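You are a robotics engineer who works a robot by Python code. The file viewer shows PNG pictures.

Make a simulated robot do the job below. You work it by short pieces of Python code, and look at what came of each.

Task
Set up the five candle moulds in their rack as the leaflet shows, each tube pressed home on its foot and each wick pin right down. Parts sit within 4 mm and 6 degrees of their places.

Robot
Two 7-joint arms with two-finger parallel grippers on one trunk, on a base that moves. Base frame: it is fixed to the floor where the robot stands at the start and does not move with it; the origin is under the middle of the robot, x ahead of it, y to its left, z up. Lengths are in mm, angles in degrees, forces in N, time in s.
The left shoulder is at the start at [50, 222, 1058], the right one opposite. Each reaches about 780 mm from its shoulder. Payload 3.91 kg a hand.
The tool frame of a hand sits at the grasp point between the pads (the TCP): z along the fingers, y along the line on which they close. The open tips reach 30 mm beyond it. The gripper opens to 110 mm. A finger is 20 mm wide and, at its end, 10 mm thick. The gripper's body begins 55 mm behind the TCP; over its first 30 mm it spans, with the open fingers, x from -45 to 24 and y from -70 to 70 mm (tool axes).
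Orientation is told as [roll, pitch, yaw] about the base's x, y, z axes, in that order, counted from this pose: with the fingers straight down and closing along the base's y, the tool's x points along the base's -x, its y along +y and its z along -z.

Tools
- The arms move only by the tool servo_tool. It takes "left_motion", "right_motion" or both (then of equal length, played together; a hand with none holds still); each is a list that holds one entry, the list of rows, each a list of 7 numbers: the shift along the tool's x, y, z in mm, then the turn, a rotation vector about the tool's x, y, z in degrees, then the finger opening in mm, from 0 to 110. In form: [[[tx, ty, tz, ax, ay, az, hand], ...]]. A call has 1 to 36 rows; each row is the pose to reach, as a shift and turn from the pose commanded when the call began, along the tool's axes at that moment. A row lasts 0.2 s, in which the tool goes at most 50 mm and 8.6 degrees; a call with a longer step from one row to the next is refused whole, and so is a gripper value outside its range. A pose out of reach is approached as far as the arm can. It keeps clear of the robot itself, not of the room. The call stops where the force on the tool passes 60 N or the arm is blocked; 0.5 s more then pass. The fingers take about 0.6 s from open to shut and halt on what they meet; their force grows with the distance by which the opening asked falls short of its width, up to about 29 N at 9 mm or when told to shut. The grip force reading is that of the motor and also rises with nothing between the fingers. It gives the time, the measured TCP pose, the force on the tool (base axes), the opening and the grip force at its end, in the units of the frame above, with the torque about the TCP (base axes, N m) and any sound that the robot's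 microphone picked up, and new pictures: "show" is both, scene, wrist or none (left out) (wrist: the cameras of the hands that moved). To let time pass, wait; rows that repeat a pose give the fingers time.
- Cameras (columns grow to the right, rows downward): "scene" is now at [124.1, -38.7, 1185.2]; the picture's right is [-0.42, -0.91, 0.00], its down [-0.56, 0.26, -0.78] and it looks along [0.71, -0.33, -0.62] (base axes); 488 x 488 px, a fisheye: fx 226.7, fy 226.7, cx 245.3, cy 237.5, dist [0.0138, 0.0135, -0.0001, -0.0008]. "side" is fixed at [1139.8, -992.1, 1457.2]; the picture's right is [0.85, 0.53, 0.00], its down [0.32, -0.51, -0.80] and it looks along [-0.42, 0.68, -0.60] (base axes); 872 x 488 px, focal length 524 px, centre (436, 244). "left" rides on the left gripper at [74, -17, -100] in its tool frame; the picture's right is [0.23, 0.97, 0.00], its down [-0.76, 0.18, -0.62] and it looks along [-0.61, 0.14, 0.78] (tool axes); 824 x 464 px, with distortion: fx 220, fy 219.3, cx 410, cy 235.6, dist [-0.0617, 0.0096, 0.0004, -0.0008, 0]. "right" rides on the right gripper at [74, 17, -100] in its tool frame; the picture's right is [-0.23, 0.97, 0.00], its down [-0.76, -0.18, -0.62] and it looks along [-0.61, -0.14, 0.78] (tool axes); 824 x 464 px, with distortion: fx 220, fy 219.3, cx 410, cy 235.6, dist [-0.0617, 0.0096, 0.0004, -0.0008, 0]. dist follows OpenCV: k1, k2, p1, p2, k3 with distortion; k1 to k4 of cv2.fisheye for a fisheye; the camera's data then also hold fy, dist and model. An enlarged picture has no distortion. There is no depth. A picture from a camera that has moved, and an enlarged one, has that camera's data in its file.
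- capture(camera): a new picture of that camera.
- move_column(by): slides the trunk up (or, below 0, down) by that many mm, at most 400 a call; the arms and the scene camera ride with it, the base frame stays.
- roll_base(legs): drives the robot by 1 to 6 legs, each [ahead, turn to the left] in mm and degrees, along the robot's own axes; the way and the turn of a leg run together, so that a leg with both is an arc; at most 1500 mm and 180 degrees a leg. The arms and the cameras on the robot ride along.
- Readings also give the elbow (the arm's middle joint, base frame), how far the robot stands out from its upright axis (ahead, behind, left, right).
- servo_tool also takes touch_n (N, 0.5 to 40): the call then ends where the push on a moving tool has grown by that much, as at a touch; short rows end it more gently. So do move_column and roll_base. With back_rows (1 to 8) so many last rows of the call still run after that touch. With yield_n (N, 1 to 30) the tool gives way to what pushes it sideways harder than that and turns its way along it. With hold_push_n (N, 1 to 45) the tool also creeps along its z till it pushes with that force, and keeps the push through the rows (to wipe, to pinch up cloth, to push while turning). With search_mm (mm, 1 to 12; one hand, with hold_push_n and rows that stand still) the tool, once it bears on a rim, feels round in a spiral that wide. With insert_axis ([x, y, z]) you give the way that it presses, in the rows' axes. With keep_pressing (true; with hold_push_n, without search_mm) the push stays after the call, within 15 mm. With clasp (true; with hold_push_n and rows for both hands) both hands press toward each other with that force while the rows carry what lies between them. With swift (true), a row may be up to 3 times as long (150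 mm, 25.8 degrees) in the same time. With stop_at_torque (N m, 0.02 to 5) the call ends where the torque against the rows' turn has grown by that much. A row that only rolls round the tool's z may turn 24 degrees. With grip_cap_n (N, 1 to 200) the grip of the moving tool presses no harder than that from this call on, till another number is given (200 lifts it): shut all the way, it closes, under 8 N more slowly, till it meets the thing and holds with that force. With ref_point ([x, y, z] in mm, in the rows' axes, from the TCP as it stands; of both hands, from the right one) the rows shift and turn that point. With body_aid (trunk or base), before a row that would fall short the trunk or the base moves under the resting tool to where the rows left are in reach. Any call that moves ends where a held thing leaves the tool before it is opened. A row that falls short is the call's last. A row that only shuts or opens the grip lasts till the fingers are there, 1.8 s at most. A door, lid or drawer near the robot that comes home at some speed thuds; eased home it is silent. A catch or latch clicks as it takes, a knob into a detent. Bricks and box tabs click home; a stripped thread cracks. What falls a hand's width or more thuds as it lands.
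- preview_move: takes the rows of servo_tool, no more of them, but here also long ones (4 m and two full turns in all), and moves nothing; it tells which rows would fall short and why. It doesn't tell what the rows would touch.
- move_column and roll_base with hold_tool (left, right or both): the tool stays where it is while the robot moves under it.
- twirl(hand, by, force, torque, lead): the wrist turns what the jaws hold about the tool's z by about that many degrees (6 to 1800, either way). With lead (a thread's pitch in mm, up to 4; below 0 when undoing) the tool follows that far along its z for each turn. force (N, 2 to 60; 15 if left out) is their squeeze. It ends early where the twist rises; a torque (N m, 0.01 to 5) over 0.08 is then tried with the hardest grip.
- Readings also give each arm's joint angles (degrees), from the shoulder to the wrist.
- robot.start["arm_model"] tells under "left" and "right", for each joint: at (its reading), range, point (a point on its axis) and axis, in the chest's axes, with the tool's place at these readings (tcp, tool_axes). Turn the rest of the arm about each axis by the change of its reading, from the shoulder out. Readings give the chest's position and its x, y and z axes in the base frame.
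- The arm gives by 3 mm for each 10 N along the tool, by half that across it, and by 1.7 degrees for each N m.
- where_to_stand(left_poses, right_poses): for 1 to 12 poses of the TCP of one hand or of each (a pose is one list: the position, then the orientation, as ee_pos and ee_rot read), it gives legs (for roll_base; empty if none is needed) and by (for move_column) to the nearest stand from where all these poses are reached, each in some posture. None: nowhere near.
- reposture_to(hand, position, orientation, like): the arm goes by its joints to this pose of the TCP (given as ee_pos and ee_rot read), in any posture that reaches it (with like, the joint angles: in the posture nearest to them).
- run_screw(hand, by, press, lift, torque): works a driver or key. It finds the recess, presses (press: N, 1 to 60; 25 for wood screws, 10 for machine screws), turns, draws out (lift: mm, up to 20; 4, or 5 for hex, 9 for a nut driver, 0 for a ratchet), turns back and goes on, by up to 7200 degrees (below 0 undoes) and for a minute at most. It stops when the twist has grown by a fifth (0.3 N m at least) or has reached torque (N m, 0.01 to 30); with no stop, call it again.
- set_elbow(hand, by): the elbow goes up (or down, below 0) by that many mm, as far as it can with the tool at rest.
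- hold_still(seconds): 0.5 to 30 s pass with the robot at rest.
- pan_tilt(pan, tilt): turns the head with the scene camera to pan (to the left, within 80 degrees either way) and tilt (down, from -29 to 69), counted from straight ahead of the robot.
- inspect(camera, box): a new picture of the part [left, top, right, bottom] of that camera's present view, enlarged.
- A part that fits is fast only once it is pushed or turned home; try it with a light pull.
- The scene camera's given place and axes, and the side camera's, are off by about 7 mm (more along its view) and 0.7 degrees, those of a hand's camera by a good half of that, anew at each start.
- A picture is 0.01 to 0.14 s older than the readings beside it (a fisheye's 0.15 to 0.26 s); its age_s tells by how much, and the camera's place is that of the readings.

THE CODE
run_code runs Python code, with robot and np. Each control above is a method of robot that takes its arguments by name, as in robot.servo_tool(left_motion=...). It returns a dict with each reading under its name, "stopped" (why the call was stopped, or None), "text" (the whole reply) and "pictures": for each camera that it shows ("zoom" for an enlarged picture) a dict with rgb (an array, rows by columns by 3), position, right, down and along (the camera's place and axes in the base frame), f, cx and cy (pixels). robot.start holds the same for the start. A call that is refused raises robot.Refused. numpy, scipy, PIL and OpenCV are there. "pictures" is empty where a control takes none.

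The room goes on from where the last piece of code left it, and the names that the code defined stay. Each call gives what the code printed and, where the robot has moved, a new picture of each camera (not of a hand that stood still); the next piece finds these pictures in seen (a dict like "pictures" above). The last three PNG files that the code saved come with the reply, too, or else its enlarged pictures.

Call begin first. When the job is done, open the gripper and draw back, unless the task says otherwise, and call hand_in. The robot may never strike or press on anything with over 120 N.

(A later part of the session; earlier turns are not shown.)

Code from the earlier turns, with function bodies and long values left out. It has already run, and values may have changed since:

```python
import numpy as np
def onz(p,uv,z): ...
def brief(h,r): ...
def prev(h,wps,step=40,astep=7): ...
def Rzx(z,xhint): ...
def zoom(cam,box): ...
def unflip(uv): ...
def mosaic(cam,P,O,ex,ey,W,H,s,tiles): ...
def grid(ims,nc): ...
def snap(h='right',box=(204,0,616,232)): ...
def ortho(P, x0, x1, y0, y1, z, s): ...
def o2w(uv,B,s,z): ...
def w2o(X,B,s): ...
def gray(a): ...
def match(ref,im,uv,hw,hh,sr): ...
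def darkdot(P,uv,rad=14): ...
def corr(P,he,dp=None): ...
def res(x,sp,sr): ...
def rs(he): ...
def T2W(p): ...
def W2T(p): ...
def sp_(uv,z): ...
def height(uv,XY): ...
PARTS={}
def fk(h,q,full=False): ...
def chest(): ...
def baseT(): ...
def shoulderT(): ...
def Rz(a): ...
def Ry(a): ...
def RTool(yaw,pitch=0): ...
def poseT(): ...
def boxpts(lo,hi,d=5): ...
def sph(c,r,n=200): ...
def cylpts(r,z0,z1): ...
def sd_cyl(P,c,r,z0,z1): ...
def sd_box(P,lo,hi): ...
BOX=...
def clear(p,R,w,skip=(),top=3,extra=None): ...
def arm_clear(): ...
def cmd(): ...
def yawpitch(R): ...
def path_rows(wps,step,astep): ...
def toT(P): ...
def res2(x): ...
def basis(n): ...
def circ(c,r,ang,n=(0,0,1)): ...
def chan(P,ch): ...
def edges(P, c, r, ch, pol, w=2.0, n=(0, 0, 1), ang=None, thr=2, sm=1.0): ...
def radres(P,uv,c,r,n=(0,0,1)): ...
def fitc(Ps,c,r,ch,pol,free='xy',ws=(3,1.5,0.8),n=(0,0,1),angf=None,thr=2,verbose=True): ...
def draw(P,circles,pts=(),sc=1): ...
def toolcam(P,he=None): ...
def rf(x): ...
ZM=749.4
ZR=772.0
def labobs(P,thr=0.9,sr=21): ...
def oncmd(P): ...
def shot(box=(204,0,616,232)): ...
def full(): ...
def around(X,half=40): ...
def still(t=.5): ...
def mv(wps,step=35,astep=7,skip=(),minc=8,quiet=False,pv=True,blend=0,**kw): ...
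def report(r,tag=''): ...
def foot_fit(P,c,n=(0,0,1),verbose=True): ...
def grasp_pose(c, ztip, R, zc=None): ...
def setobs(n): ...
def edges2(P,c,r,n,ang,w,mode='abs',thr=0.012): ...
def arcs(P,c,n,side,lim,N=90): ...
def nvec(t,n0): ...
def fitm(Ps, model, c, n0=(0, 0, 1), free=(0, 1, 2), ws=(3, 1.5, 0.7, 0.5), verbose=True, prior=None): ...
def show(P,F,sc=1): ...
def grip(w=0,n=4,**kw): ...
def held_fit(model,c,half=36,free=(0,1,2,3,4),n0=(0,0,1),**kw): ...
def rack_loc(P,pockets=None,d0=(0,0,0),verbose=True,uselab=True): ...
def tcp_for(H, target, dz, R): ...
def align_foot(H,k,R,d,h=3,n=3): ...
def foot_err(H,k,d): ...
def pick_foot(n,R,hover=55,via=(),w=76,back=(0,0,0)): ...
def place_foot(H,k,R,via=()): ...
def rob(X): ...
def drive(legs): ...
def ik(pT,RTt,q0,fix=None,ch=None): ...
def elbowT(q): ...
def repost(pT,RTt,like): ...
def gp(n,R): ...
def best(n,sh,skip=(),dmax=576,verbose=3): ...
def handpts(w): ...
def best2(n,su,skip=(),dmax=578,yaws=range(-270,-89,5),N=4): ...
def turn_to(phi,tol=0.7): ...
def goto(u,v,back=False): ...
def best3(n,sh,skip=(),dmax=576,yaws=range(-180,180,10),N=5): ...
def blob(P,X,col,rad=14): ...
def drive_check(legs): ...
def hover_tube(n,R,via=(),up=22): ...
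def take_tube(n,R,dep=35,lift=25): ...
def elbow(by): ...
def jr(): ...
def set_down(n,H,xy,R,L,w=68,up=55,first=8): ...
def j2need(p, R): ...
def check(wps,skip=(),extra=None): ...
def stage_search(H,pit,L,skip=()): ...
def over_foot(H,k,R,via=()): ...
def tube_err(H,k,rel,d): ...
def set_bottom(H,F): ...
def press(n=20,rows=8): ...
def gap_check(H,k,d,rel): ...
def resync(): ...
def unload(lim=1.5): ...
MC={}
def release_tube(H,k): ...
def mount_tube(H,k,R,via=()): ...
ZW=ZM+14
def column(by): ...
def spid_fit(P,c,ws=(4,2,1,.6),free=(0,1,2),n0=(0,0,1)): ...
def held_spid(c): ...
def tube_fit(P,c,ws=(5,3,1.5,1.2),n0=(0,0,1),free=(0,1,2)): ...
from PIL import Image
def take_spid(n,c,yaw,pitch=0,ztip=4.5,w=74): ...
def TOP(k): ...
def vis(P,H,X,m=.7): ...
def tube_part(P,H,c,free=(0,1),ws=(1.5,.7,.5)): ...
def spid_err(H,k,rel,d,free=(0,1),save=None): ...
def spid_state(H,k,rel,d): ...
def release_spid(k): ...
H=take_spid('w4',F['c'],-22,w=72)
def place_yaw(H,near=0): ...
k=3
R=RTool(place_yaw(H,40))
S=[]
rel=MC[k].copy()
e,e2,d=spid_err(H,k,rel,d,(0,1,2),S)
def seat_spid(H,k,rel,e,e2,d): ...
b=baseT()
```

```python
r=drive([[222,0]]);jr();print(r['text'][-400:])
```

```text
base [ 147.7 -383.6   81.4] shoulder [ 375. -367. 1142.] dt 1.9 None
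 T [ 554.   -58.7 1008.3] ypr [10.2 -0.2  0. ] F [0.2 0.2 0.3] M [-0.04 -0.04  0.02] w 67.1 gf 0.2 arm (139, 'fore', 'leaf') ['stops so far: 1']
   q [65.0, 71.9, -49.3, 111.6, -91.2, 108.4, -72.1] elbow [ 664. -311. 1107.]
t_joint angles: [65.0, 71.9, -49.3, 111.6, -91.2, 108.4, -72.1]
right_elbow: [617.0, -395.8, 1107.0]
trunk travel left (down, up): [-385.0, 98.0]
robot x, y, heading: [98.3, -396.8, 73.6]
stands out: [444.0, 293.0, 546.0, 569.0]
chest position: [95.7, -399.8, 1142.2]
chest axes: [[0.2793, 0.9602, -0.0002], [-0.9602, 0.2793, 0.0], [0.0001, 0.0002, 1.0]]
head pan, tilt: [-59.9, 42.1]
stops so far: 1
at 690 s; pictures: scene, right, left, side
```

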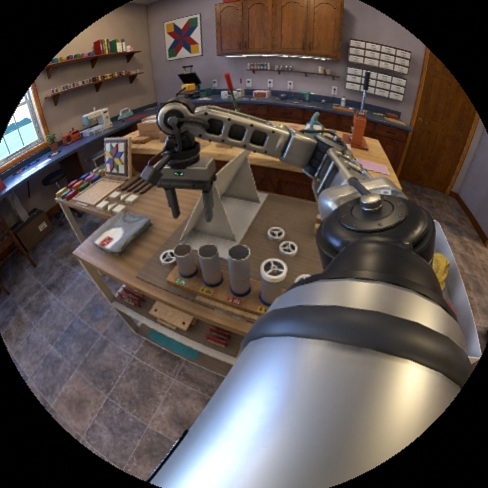

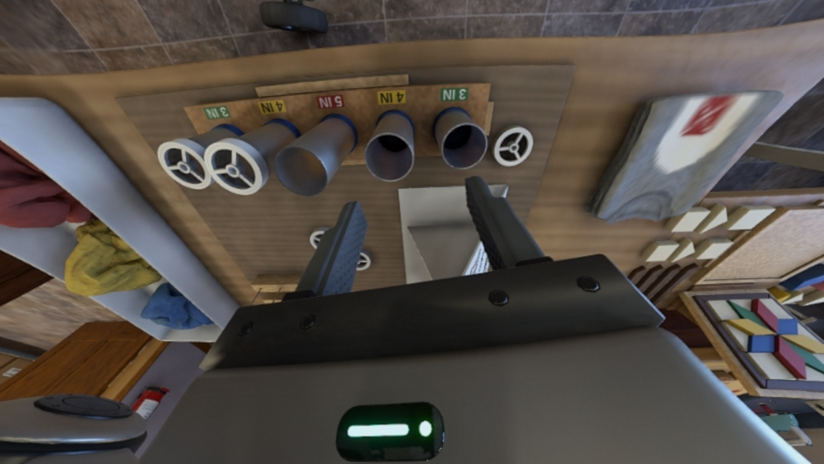

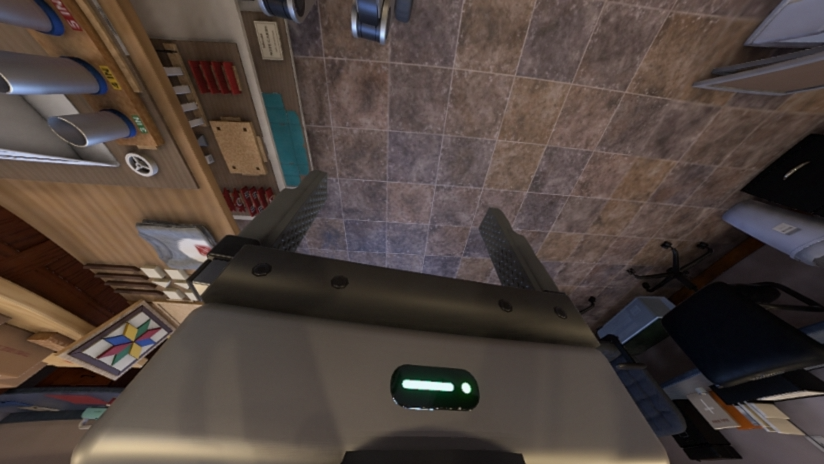

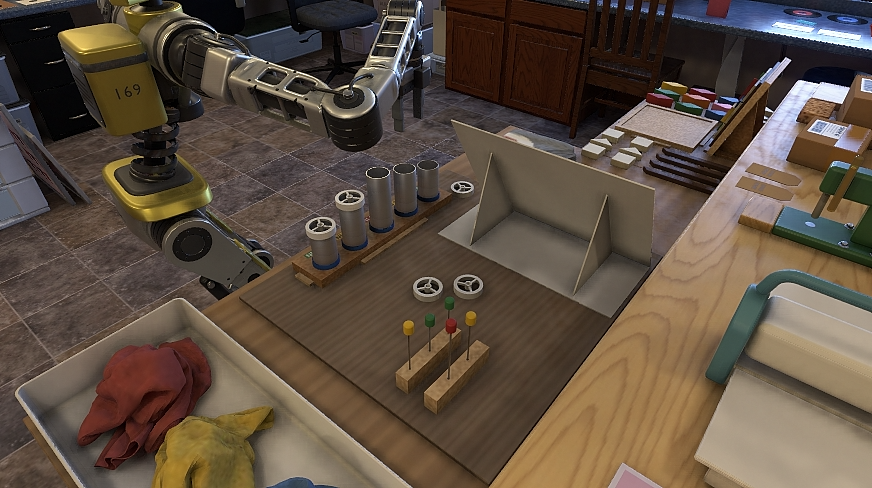

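```python
R=RTool(0)
mv([(np.array([555,40,960.]),R,74)],step=16,minc=15,blend=.4);jr()
elbow(60);jr()
mv([(np.array([575,95,900.]),R,74)],step=14,minc=15,blend=.4);jr()
c=np.r_[PARTS['w1'][:2],ZW]
still();P=around(c,40);F=spid_fit(P,c,ws=(6,4,2,1,.6))
for y in np.array([0,-120])+(F['spoke']-30):
    Rr=RTool(y);print(round(y),clear(grasp_pose(F['c'],ZM+4.5,Rr,ZM+9),Rr,74,('w1','table'),3))
Image.fromarray(grid([show(P,F),P['rgb']],2)).save('a.png')
```

```text
[61.2 box leaf] T [556.   39.7 962. ] ypr [ 0.1  0.  -0.2] F [ 0.8 -0.3 -0.3] M [ 0.02 -0.02  0.03] w 73.9 gf 0.0 arm (74, 'fore', 'leaf') ['stops so far: 1']
   q [67.0, 54.5, -54.9, 88.7, -103.9, 105.5, -70.5] elbow [ 630. -228. 1078.]
elbow [ 640. -233. 1138.] [86.4, 58.7, -84.1, 88.8, -91.9, 92.9, -68.8] (96, 'fore', 'leaf') None
   q [86.4, 58.7, -84.1, 88.8, -91.9, 92.9, -68.8] elbow [ 640. -233. 1138.]
[26.1 fing m0] T [573.6  96.8 899.9] ypr [ 0.1  0.  -0.3] F [-0.2  0.4 -0.1] M [-0.01 -0.02 -0.01] w 73.9 gf 0.0 arm (54, 'fore', 'leaf') ['stops so far: 1']
   q [80.8, 47.7, -85.6, 67.6, -94.7, 85.6, -78.9] elbow [ 611. -188. 1115.]
  fit [588.51  97.35 762.77   0.     0.  ] inl 233 / 240 med [-0.06, 0.14]
  spoke 36.5 cover 48.0
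7 [(-0.4, 'fing', 'rack'), (15.5, 'body', 'm0'), (24.2, 'fing', 'm0')]
-113 [(14.9, 'fing', 'leaf'), (20.4, 'fing', 'lbase'), (20.6, 'body', 'leaf')]
at 696 s; pictures: scene, right, side, a.png
```

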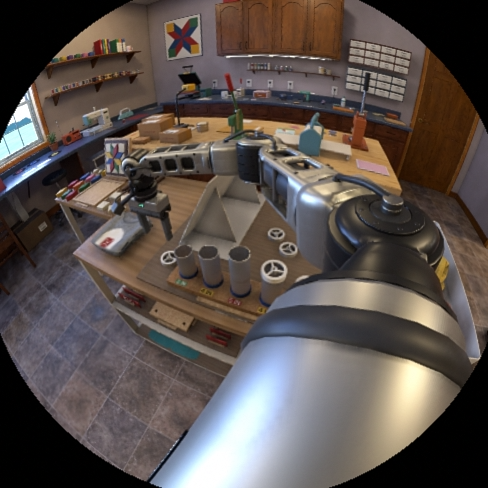

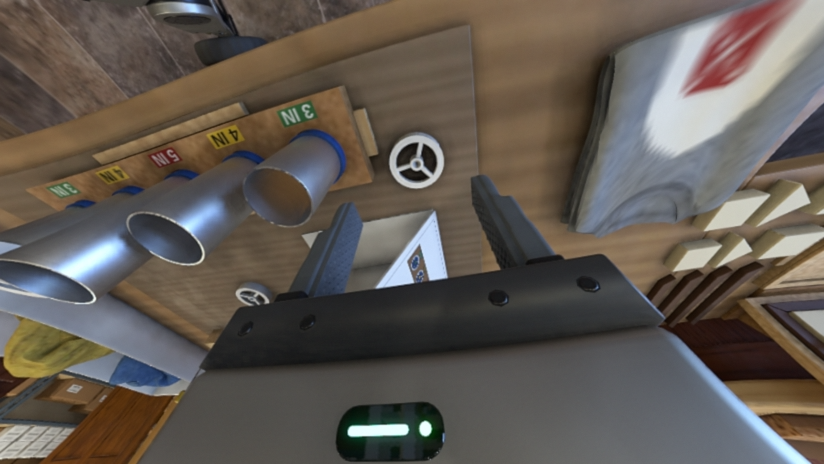

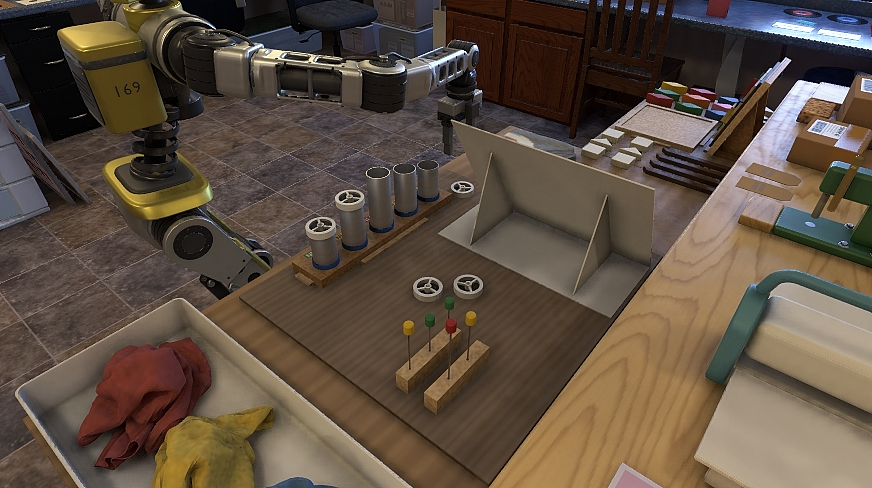

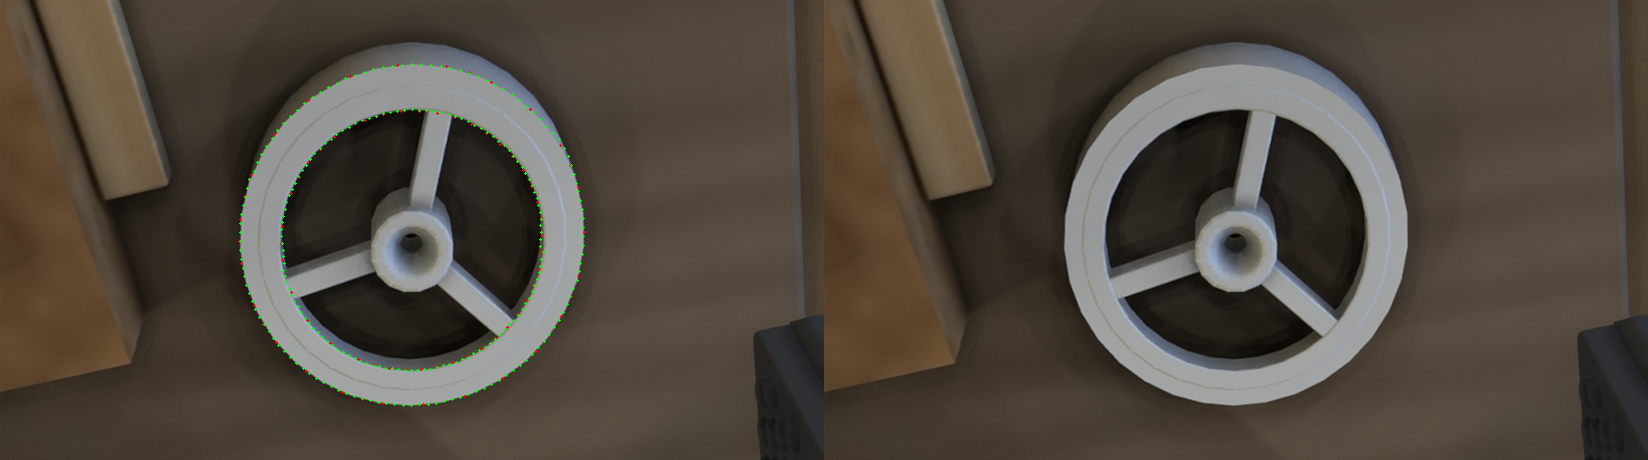

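```python
for uv in[(168,183),(107,198),(130,362),(146,314)]:
    print(uv,[onz(P,np.array(uv,float),z).round(1) for z in(ZM,ZM+8,ZR)])
Pw=shot();Image.fromarray(Pw['rgb']).save('a.png')
BOX['cleatL']=([515,38,ZM],[578,54,ZM+16])
for y in range(-90,91,15):
    Rr=RTool(y);yp=(y-(F['spoke']-30)+60)%120-60
    print(y,clear(grasp_pose(F['c'],ZM+4.5,Rr,ZM+9),Rr,72,('w1','table'),2),'place',round(yp),clear(TOP(0)+[0,0,27],RTool(yp),67,('m0',),2))
```

```text
(168, 183) [array([572.7,  57.4, 749.4]), array([570.4,  59.1, 757.4]), array([566.3,  62.2, 772. ])]
(107, 198) [array([572.7,  46.1, 749.4]), array([570.5,  48.1, 757.4]), array([566.4,  52. , 772. ])]
(130, 362) [array([603. ,  39.8, 749.4]), array([599.8,  42.1, 757.4]), array([593.9,  46.3, 772. ])]
(146, 314) [array([594.6,  45.9, 749.4]), array([591.7,  48. , 757.4]), array([586.3,  51.8, 772. ])]
-90 [(15.5, 'fing', 'leaf'), (17.2, 'body', 'leaf')] place 23 [(9.2, 'fing', 'm1'), (49.7, 'box', 'leaf')]
-75 [(15.5, 'fing', 'leaf'), (20.2, 'fing', 'lbase')] place 38 [(18.7, 'fing', 'm1'), (43.9, 'body', 'leaf')]
-60 [(9.4, 'fing', 'cleatL'), (18.7, 'fing', 'rack')] place 53 [(31.1, 'fing', 'm1'), (38.2, 'body', 'leaf')]
-45 [(3.5, 'fing', 'cleatL'), (9.5, 'fing', 'rack')] place -52 [(28.3, 'fing', 'm1'), (40.7, 'body', 'leaf')]
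-30 [(-1.5, 'fing', 'cleatL'), (3.3, 'fing', 'rack')] place -37 [(16.3, 'fing', 'm1'), (50.8, 'box', 'leaf')]
-15 [(-1.1, 'fing', 'cleatL'), (0.5, 'fing', 'rack')] place -22 [(7.9, 'fing', 'm1'), (49.7, 'box', 'leaf')]
0 [(0.5, 'fing', 'cleatL'), (1.3, 'fing', 'rack')] place -7 [(6.8, 'fing', 'm1'), (53.0, 'box', 'leaf')]
15 [(0.5, 'fing', 'rack'), (11.5, 'fing', 'cleatL')] place 8 [(6.3, 'fing', 'm1'), (51.5, 'box', 'leaf')]
30 [(12.8, 'fing', 'rack'), (17.7, 'body', 'leaf')] place 23 [(9.2, 'fing', 'm1'), (49.7, 'box', 'leaf')]
45 [(18.3, 'body', 'leaf'), (21.4, 'fing', 'leaf')] place 38 [(18.7, 'fing', 'm1'), (43.9, 'body', 'leaf')]
60 [(14.0, 'cam', 'm0'), (17.5, 'fing', 'leaf')] place 53 [(31.1, 'fing', 'm1'), (38.2, 'body', 'leaf')]
75 [(9.7, 'cam', 'm0'), (14.7, 'fing', 'leaf')] place -52 [(28.3, 'fing', 'm1'), (40.7, 'body', 'leaf')]
90 [(9.7, 'cam', 'm0'), (15.5, 'fing', 'leaf')] place -37 [(16.3, 'fing', 'm1'), (50.8, 'box', 'leaf')]
at 696 s; pictures: a.png
```

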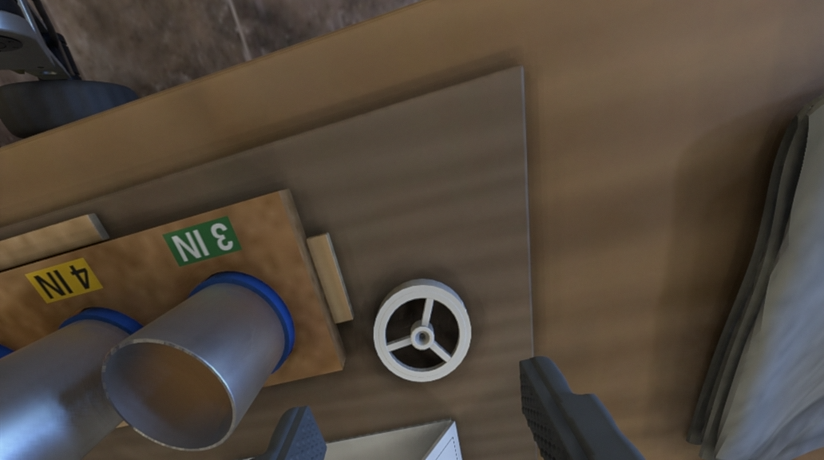

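```python
BOX['cleatL']=([525,40,ZM],[574,59,ZM+14]);BOX['rack']=([503,-376,ZM],[595,47,ZR])
Rr=RTool(42);c=F['c']
elbow(40)
mv([(np.r_[c[:2]-[2,0],895],Rr,72)],step=10,astep=6,minc=12,blend=.4);jr()
mv([(np.r_[c[:2],850],Rr,72)],step=10,minc=12,blend=.4);jr()
mv([(np.r_[c[:2],822],Rr,72)],step=10,minc=12,blend=.4);jr()
```

```text
elbow [ 610. -180. 1154.] [93.7, 47.0, -108.3, 68.2, -81.7, 76.5, -78.9] (71, 'fore', 'leaf') None
[28.6 fing m0] T [586.2  98.8 895.3] ypr [42.2  0.1  0.1] F [0.1 0.4 0. ] M [-0.01 -0.    0.02] w 72.4 gf 0.1 arm (62, 'fore', 'leaf') ['stops so far: 1']
   q [91.3, 47.1, -105.6, 65.3, -82.9, 77.2, -123.6] elbow [ 610. -183. 1147.]
[25.9 fing leaf] T [589.5  98.2 850.7] ypr [41.9  0.   0. ] F [ 0.2  0.6 -0.5] M [-0.01 -0.03  0.  ] w 72.4 gf 0.1 arm (37, 'fore', 'leaf') ['stops so far: 1']
   q [86.6, 45.1, -107.4, 61.5, -82.4, 71.5, -125.1] elbow [ 601. -176. 1131.]
[24.2 fing w1] T [588.6  96.5 821.7] ypr [42.1  0.   0. ] F [ 0.6  0.2 -0.1] M [-0.    0.01 -0.03] w 72.4 gf 0.1 arm (26, 'fore', 'leaf') ['stops so far: 1']
   q [83.1, 43.7, -107.4, 59.3, -82.7, 68.4, -125.8] elbow [ 597. -172. 1114.]
at 701 s; pictures: scene, right, side
```

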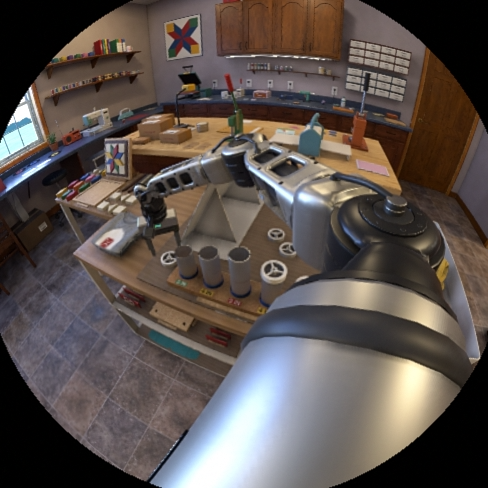

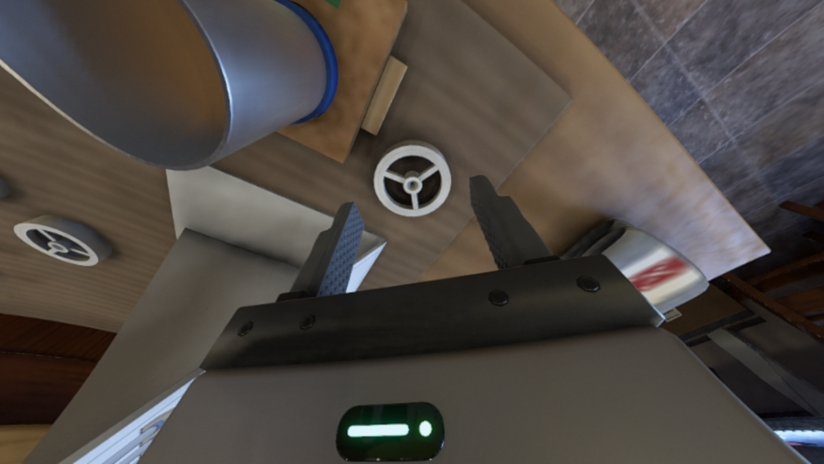

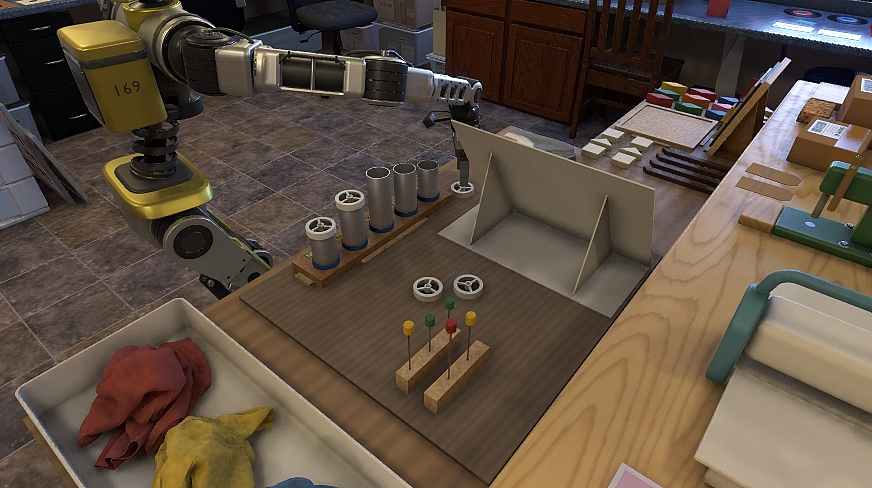

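```python
elbow(40);print(shoulderT())
assert arm_clear()[0]>32
H=take_spid('w1',c,42,w=72);jr();print(place_yaw(H,35))
```

```text
elbow [ 586. -155. 1150.] [93.5, 38.8, -131.8, 58.9, -64.3, 58.7, -129.0] (42, 'fore', 'leaf') None
[ 375.03 -367.58 1151.47]
[7.4 fing w1] T [588.6  96.6 803.6] ypr [42.1  0.  -0.1] F [-0.  -0.5  0.1] M [-0.02 -0.06 -0.02] w 72.4 gf 0.1 arm (37, 'fore', 'leaf') ['stops so far: 1']
  fit [589.13  97.09 762.63   0.     0.  ] inl 224 / 240 med [-0.06, 0.16]
  spoke 36.5 cover 48.0
  spoke rel. tool 114.5
[4.5 fing table] T [586.6  96.5 783.7] ypr [42.1  0.  -0.1] F [-0.5 -0.6  0. ] M [ 0.01  0.03 -0.02] w 72.4 gf 0.0 arm (29, 'fore', 'leaf') ['stops so far: 1']
[4.5 fing table] T [586.5  96.6 783.6] ypr [42.1  0.  -0.1] F [-0.6  0.2  0.1] M [-0.01 -0.02 -0.01] w 57.5 gf 29.0 arm (29, 'fore', 'leaf') ['stops so far: 1']
[17.0 fing table] T [588.2  96.4 808.7] ypr [42.1  0.1 -0.1] F [-0.  -0.4 -0.4] M [ 0.01  0.   -0.01] w 57.5 gf 28.4 arm (33, 'fore', 'leaf') ['stops so far: 1']
  fit [589.61  97.4  787.75  -0.14  -0.12] inl 189 / 240 med [-0.05, 0.21]
  spoke 36.5 cover 44.0
  held [-0.57 -0.09 21.15] [ 0.  0. -1.]
   q [88.9, 40.4, -123.4, 57.7, -70.8, 61.2, -128.2] elbow [ 587. -160. 1130.]
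35.49999999999999
at 709 s; pictures: scene, right, side, a.png
```

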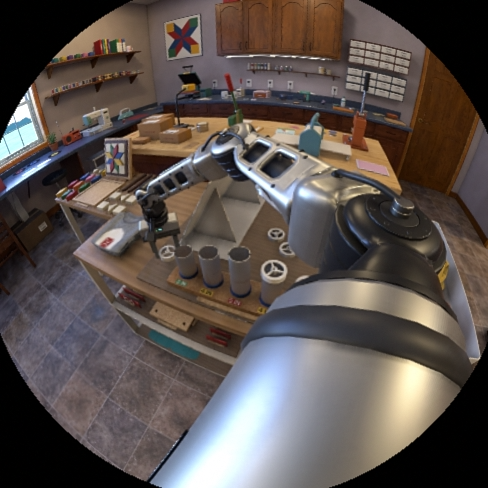

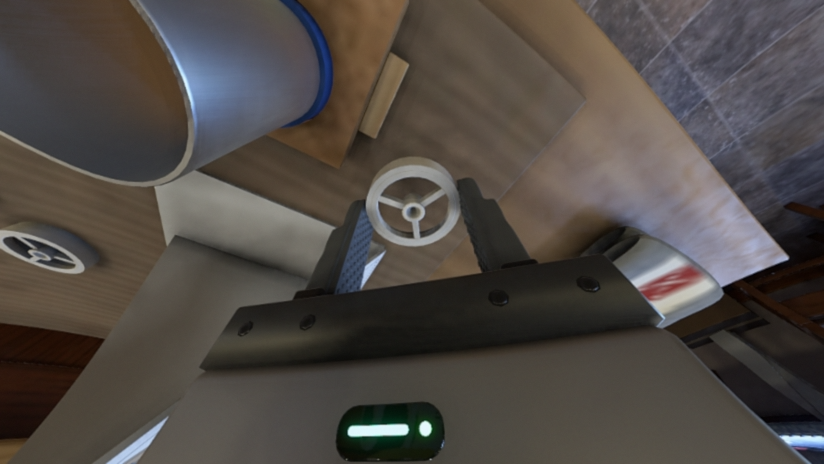

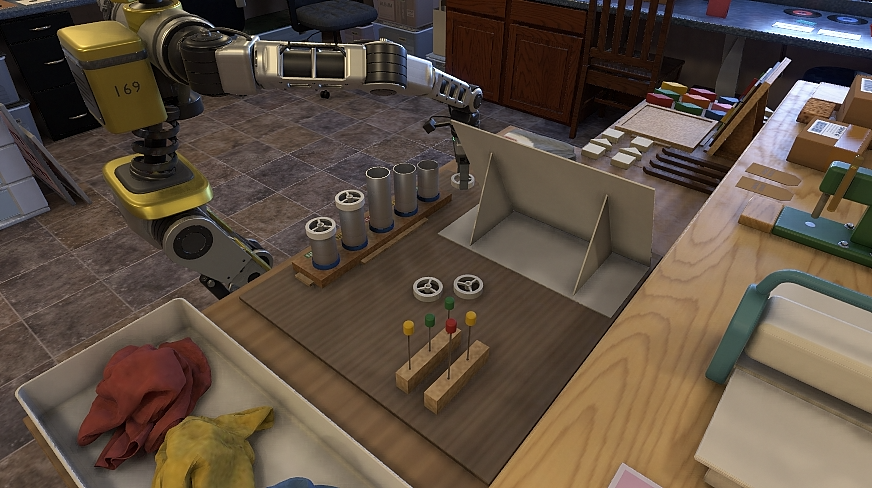

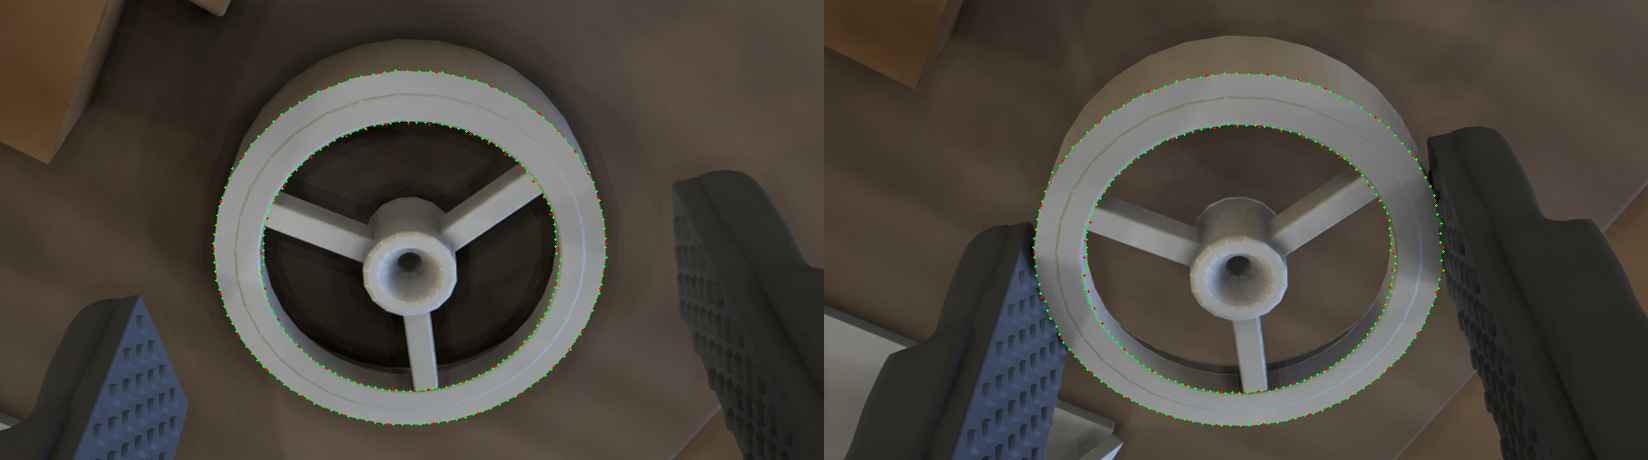

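```python
k=0;R=RTool(place_yaw(H,35))
mv([(np.array([586,97,840.]),None),(np.array([572,90,925.]),None)],step=15,minc=12);jr()
mv([(tcp_for(H,TOP(k)+[0,0,30],-14,R),R)],step=14,astep=6,minc=12,blend=.4);jr()
S=[];rel=MC[k].copy();still();d=rack_loc(shot(),pockets=())
e,e2,d=spid_err(H,k,rel,d,(0,1,2),S)
Image.fromarray(grid(S,2)).save('a.png')
```

```text
[23.8 held cleatL] T [570.   89.3 924.2] ypr [42.1  0.   0. ] F [ 1.3  0.6 -0.5] M [-0.07  0.    0.01] w 57.5 gf 28.8 arm (96, 'fore', 'leaf') ['stops so far: 1']
   q [104.3, 46.3, -121.8, 71.5, -73.2, 73.3, -120.7] elbow [ 607. -190. 1192.]
[27.8 held m1] T [557.1  -0.5 920.9] ypr [35.   0.   0.2] F [-0.6 -0.3  0.2] M [-0.01 -0.    0.01] w 57.5 gf 29.0 arm (85, 'fore', 'leaf') ['stops so far: 1']
   q [109.8, 63.1, -122.6, 99.2, -83.5, 73.9, -101.2] elbow [ 649. -261. 1187.]
  rack d [ 1.53 -0.13  0.03] pockets [] labs [(4, [0.1, -0.0]), (5, [0.0, 0.0]), (6, [0.0, -0.1]), (7, [-0.1, -0.0]), (8, [-0.3, -0.0]), (9, [-0.2, 0.0])]
  skirt vs tube: labels [-1.36  0.25 29.47]  direct [-1.09 -0.22 29.72] (121, 116)
at 714 s; pictures: scene, right, side, a.png
```

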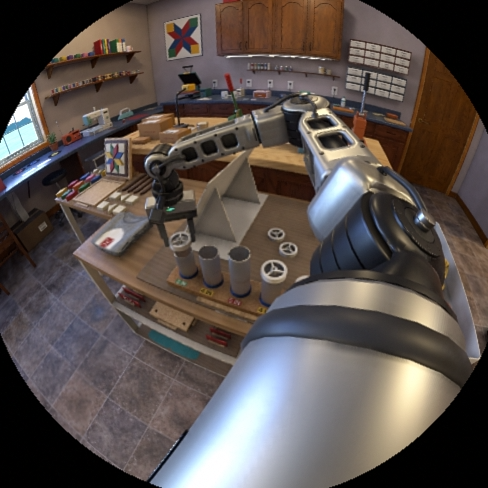

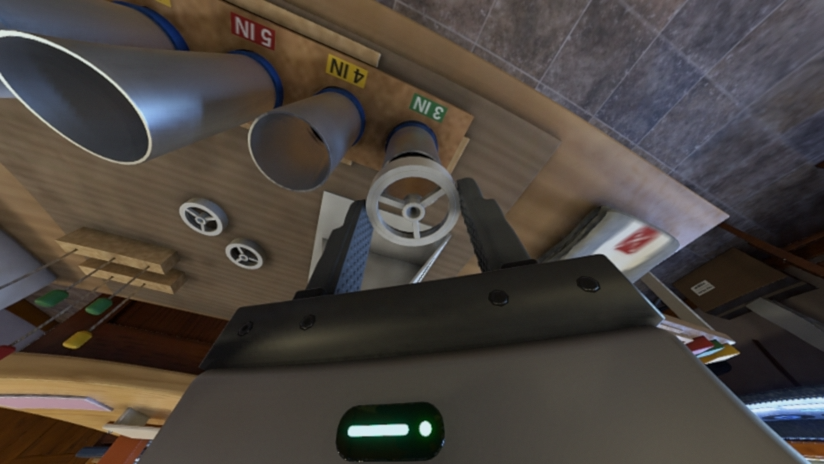

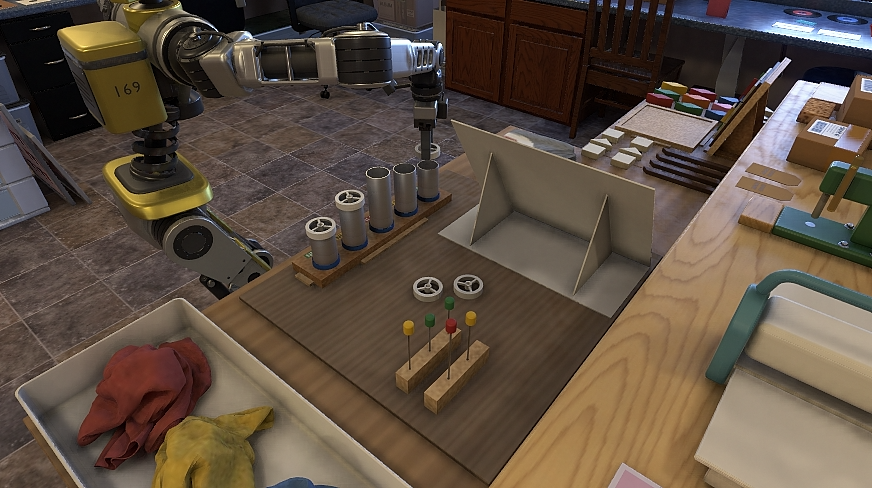

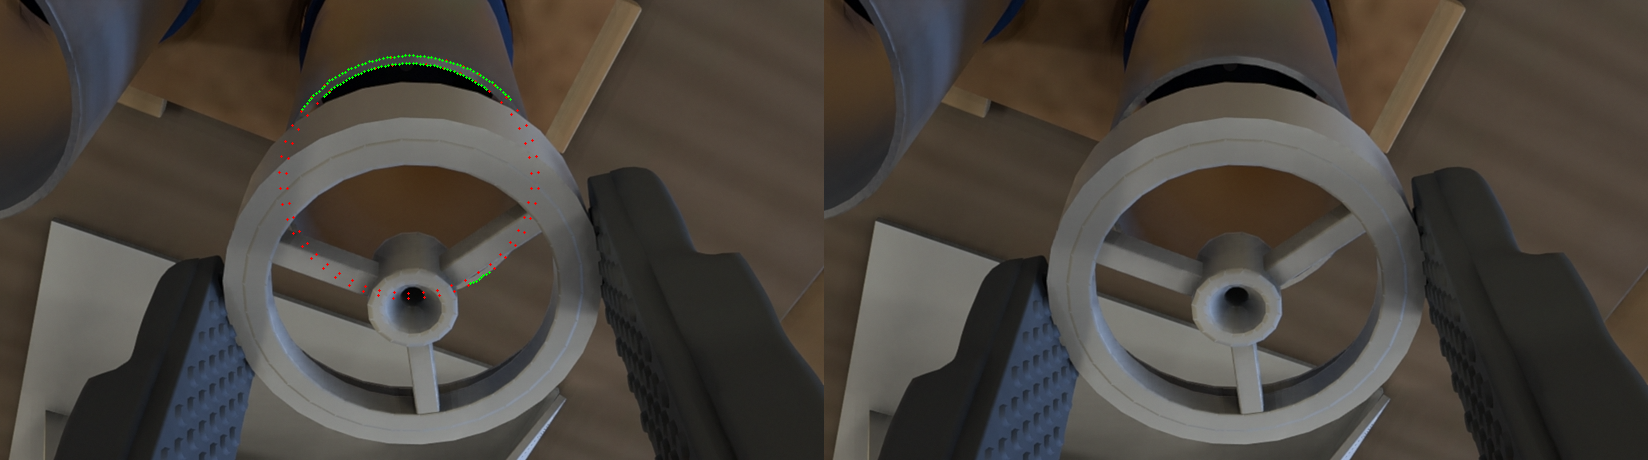

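```python
seat_spid(H,k,rel,e,e2,d)
```

```text
skirt vs tube: labels [-0.45 -0.55  7.39]  direct [-0.23 -0.99  7.39] (131, 152)
  skirt vs tube: labels [0.08 0.86 2.33]  direct [0.19 0.48 2.33] (107, 174)
  skirt vs tube: labels [ 0.46 -0.01  2.38]  direct [ 0.63 -0.46  2.38] (119, 174)
  skirt vs tube: labels [0.05 0.94 2.29]  direct [0.19 0.56 2.29] (109, 172)
  skirt vs tube: labels [-0.3   0.74  2.34]  direct [-0.14  0.33  2.34] (111, 174)
[-11.8 fing m0] T [557.9  -0.8 881.6] ypr [35.1  0.   0.1] F [-0.2  0.9  0.7] M [ 0.03 -0.01 -0.02] w 57.5 gf 29.3 arm (60, 'fore', 'leaf') ['stops so far: 1', "stopped in row 17 (right hand): the force on the tool changed by as much as was asked; the commanded pose now lies on the row's line, as far along as "]
  fit [558.28  -0.68 860.59   0.     0.  ] inl 200 / 236 med [-0.06, 0.19]
  spoke 29.7 cover 43.0
  spider top vs tube top [-0.05 -1.05  5.81]
[-14.7 fing m0] T [555.9  -2.3 882.9] ypr [35.1  0.   0.1] F [0.1 1.2 0.2] M [0.05 0.02 0.  ] w 57.5 gf 29.0 arm (60, 'fore', 'leaf') ['stops so far: 1', "stopped in row 7 (right hand): the force on the tool changed by as much as was asked; the commanded pose now lies on the row's line, as far along as t"]
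  fit [558.28  -0.68 861.88   0.     0.  ] inl 199 / 235 med [-0.06, 0.18]
  spoke 29.7 cover 43.0
  spider top vs tube top [-0.72 -0.93  5.69]
  unloaded 0.9
[2.7 fing m0] T [556.6  -0.7 909. ] ypr [35.1  0.   0.1] F [-0.1 -0.  -0.1] M [ 0.   -0.02  0.02] w 67.3 gf 0.1 arm (76, 'fore', 'leaf') ['stops so far: 1']
  fit [558.31  -1.44 863.31  -0.23   0.43] inl 215 / 236 med [-0.08, 0.13]
  spoke 29.5 cover 44.0
spider top rel. pocket [ 0.19 -0.42 90.66] tube [ 1.    0.26 84.93]
at 731 s; pictures: scene, right, side, a.png
```

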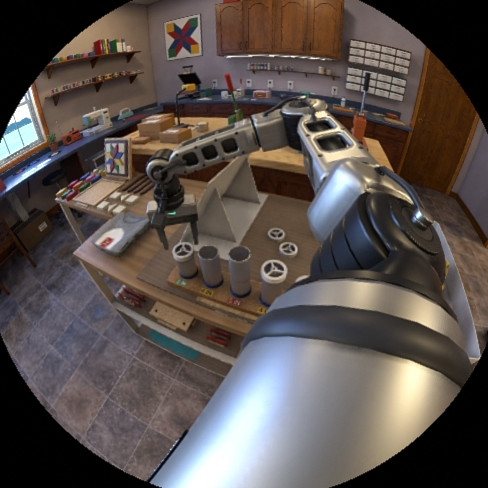

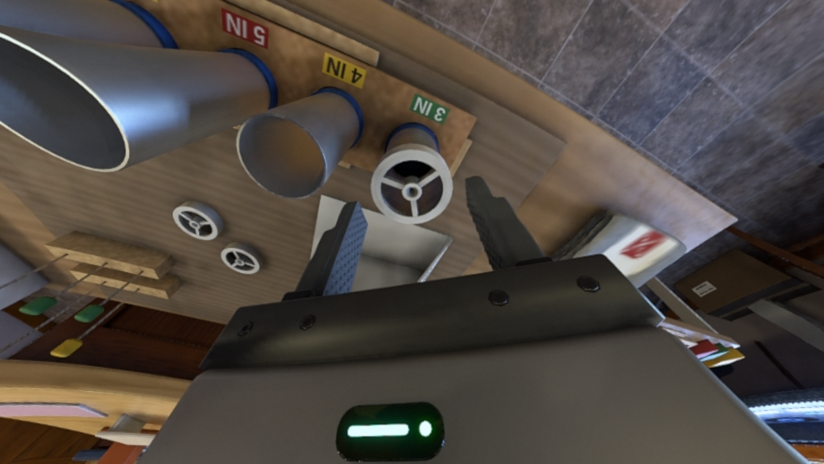

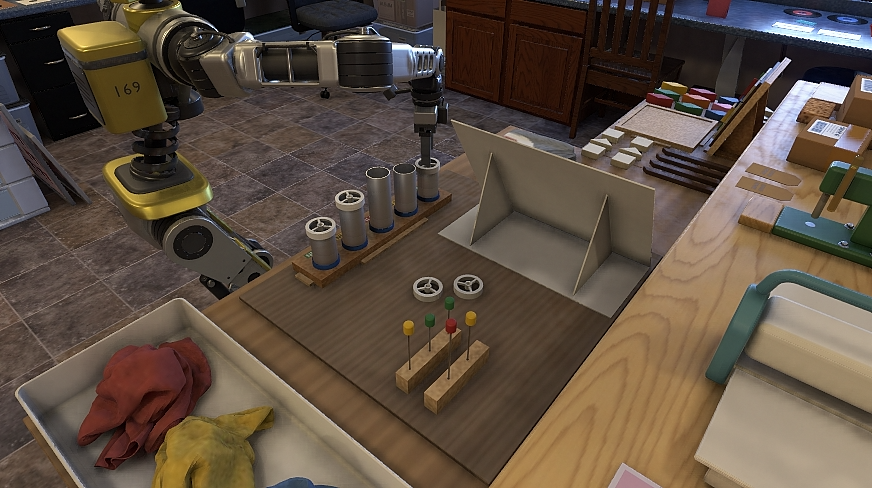

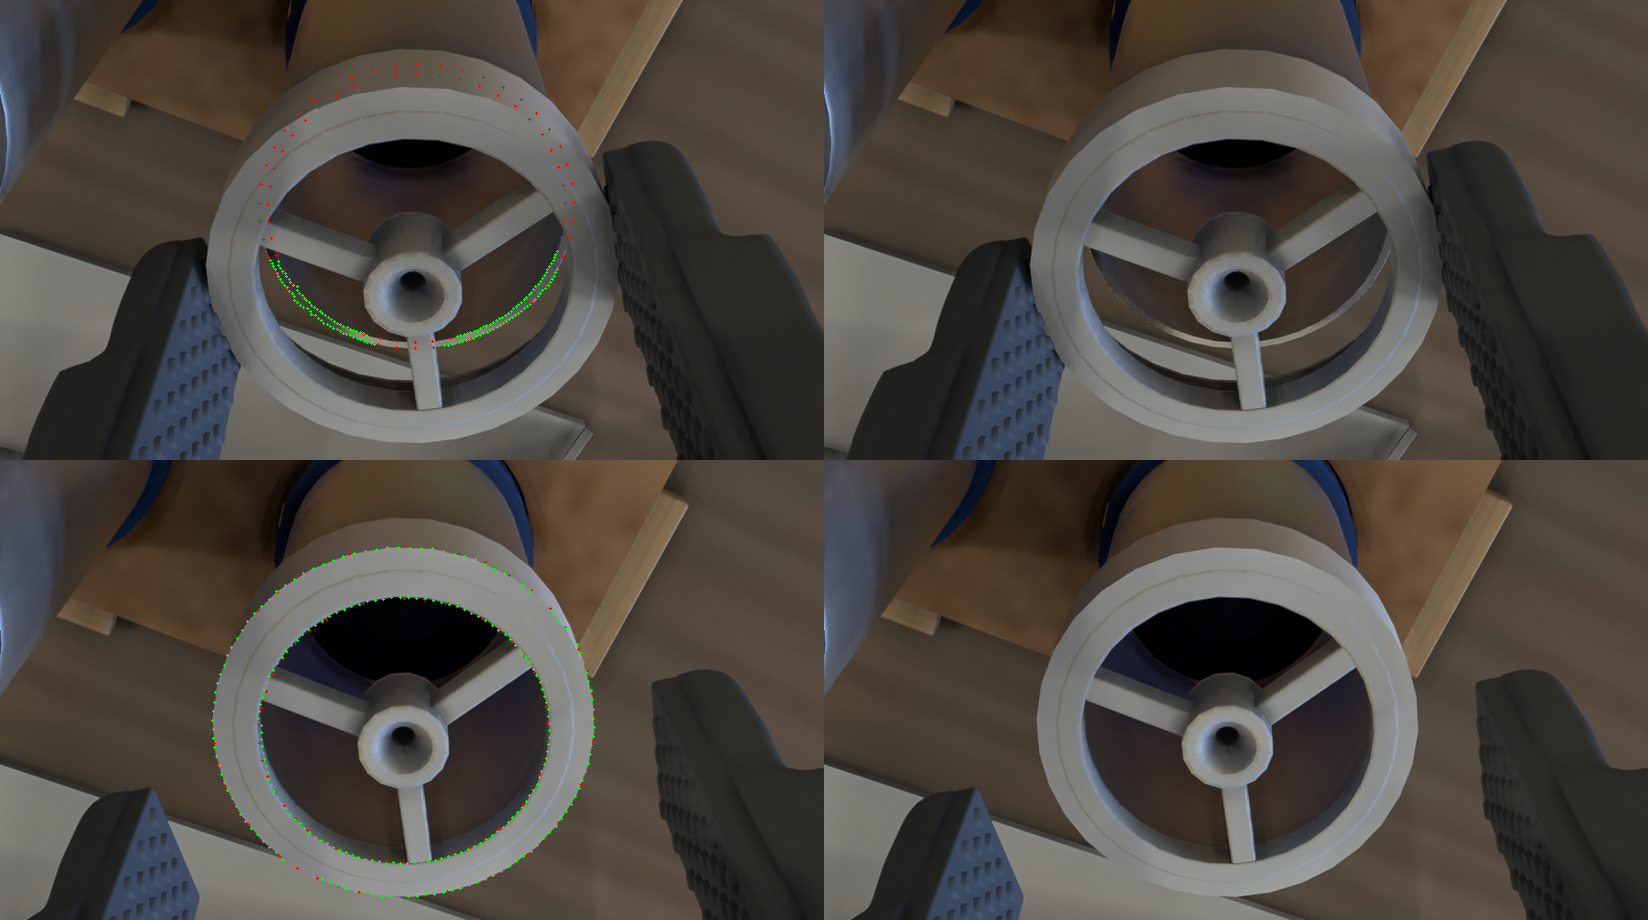

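```python
R=RTool(0)
mv([(np.array([550,-5,985.]),None,72),(np.array([548,-150,985.]),RTool(15))],step=20,minc=12,blend=.4);jr()
elbow(-50)
mv([(np.array([680,-230,985.]),R),(np.array([775,-235,880.]),R)],step=20,minc=12,blend=.4);jr()
still();FF={};S=[]
for n in('w2','w5'):
    c=np.r_[PARTS[n][:2],ZW];P=around(c,40);F=spid_fit(P,c,ws=(6,4,2,1,.6));FF[n]=F;S.append(show(P,F));PARTS[n][:2]=F['c'][:2];setobs(n)
Image.fromarray(grid(S,2)).save('a.png')
for n,k in(('w2',1),('w5',2),('w5',1),('w2',2)):
  F=FF[n];print(n,k)
  for y in range(-60,61,15):
    Rr=RTool(y);yp=(y-(F['spoke']-30)+60)%120-60
    print('  ',y,clear(grasp_pose(F['c'],ZM+4.5,Rr,ZM+9),Rr,72,(n,'table'),1),'place',round(yp),clear(TOP(k)+[0,0,27],RTool(yp),67,('m%d'%k,),1))
```

```text
[20.3 fing m1] T [ 545.2 -148.8  984. ] ypr [15.1 -0.3  0.2] F [ 0.2 -0.9 -0.6] M [0.03 0.02 0.01] w 72.2 gf 0.0 arm (168, 'fore', 'leaf') ['stops so far: 1']
   q [120.0, 93.6, -113.4, 131.7, -87.4, 96.0, -75.1] elbow [ 669. -406. 1141.]
elbow [ 667. -404. 1121.] [153.3, 95.7, -143.7, 131.5, -87.8, 100.3, -75.0] (168, 'fore', 'leaf') None
[45.4 fing m2] T [ 774.4 -237.   879.6] ypr [0.3 0.3 0. ] F [-1.  -0.2 -0.1] M [0.04 0.03 0.  ] w 72.2 gf 0.0 arm (149, 'fore', 'leaf') ['stops so far: 1']
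   q [105.6, 110.5, -113.1, 94.1, -95.7, 81.9, -113.8] elbow [ 643. -489. 1115.]
  fit [ 764.43 -245.6   762.15    0.      0.  ] inl 226 / 239 med [-0.05, 0.16]
  spoke 116.7 cover 47.0
  fit [ 821.89 -188.73  761.95    0.      0.  ] inl 175 / 197 med [-0.05, 0.13]
  spoke 82.0 cover 30.0
w2 1
   -60 [(0.5, 'fing', 'w5')] place -27 [(11.1, 'fing', 'm2')]
   -45 [(0.5, 'fing', 'w5')] place -12 [(7.1, 'fing', 'm2')]
   -30 [(0.5, 'fing', 'w5')] place 3 [(7.9, 'fing', 'm2')]
   -15 [(6.1, 'fing', 'w5')] place 18 [(8.2, 'fing', 'm2')]
   0 [(18.2, 'fing', 'w5')] place 33 [(15.7, 'fing', 'm2')]
   15 [(30.7, 'fing', 'w5')] place 48 [(24.3, 'fing', 'm0')]
   30 [(40.4, 'fing', 'w5')] place -57 [(30.8, 'fing', 'm0')]
   45 [(49.8, 'fing', 'w5')] place -42 [(21.0, 'fing', 'm2')]
   60 [(40.1, 'fing', 'w5')] place -27 [(11.1, 'fing', 'm2')]
w5 2
   -60 [(0.5, 'fing', 'w2')] place 8 [(14.3, 'fing', 'm3')]
   -45 [(0.5, 'fing', 'w2')] place 23 [(15.3, 'fing', 'm3')]
   -30 [(0.5, 'fing', 'w2')] place 38 [(20.6, 'fing', 'm3')]
   -15 [(6.1, 'fing', 'w2')] place 53 [(29.7, 'fing', 'm3')]
   0 [(18.2, 'fing', 'w2')] place -52 [(27.9, 'fing', 'm3')]
   15 [(30.7, 'fing', 'w2')] place -37 [(19.4, 'fing', 'm3')]
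   30 [(40.4, 'fing', 'w2')] place -22 [(14.8, 'fing', 'm3')]
   45 [(49.8, 'fing', 'w2')] place -7 [(14.6, 'fing', 'm3')]
   60 [(40.1, 'fing', 'w2')] place 8 [(14.3, 'fing', 'm3')]
w5 1
   -60 [(0.5, 'fing', 'w2')] place 8 [(7.3, 'fing', 'm2')]
   -45 [(0.5, 'fing', 'w2')] place 23 [(9.9, 'fing', 'm2')]
   -30 [(0.5, 'fing', 'w2')] place 38 [(18.7, 'fing', 'm0')]
   -15 [(6.1, 'fing', 'w2')] place 53 [(27.3, 'fing', 'm0')]
   0 [(18.2, 'fing', 'w2')] place -52 [(27.6, 'fing', 'm0')]
   15 [(30.7, 'fing', 'w2')] place -37 [(17.5, 'fing', 'm2')]
   30 [(40.4, 'fing', 'w2')] place -22 [(9.0, 'fing', 'm2')]
   45 [(49.8, 'fing', 'w2')] place -7 [(7.6, 'fing', 'm2')]
   60 [(40.1, 'fing', 'w2')] place 8 [(7.3, 'fing', 'm2')]
w2 2
   -60 [(0.5, 'fing', 'w5')] place -27 [(15.7, 'fing', 'm3')]
   -45 [(0.5, 'fing', 'w5')] place -12 [(14.2, 'fing', 'm3')]
   -30 [(0.5, 'fing', 'w5')] place 3 [(14.8, 'fing', 'm3')]
   -15 [(6.1, 'fing', 'w5')] place 18 [(14.5, 'fing', 'm3')]
   0 [(18.2, 'fing', 'w5')] place 33 [(18.5, 'fing', 'm3')]
   15 [(30.7, 'fing', 'w5')] place 48 [(26.6, 'fing', 'm3')]
   30 [(40.4, 'fing', 'w5')] place -57 [(31.1, 'fing', 'm3')]
   45 [(49.8, 'fing', 'w5')] place -42 [(21.7, 'fing', 'm3')]
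   60 [(40.1, 'fing', 'w5')] place -27 [(15.7, 'fing', 'm3')]
at 739 s; pictures: scene, right, side, a.png
```

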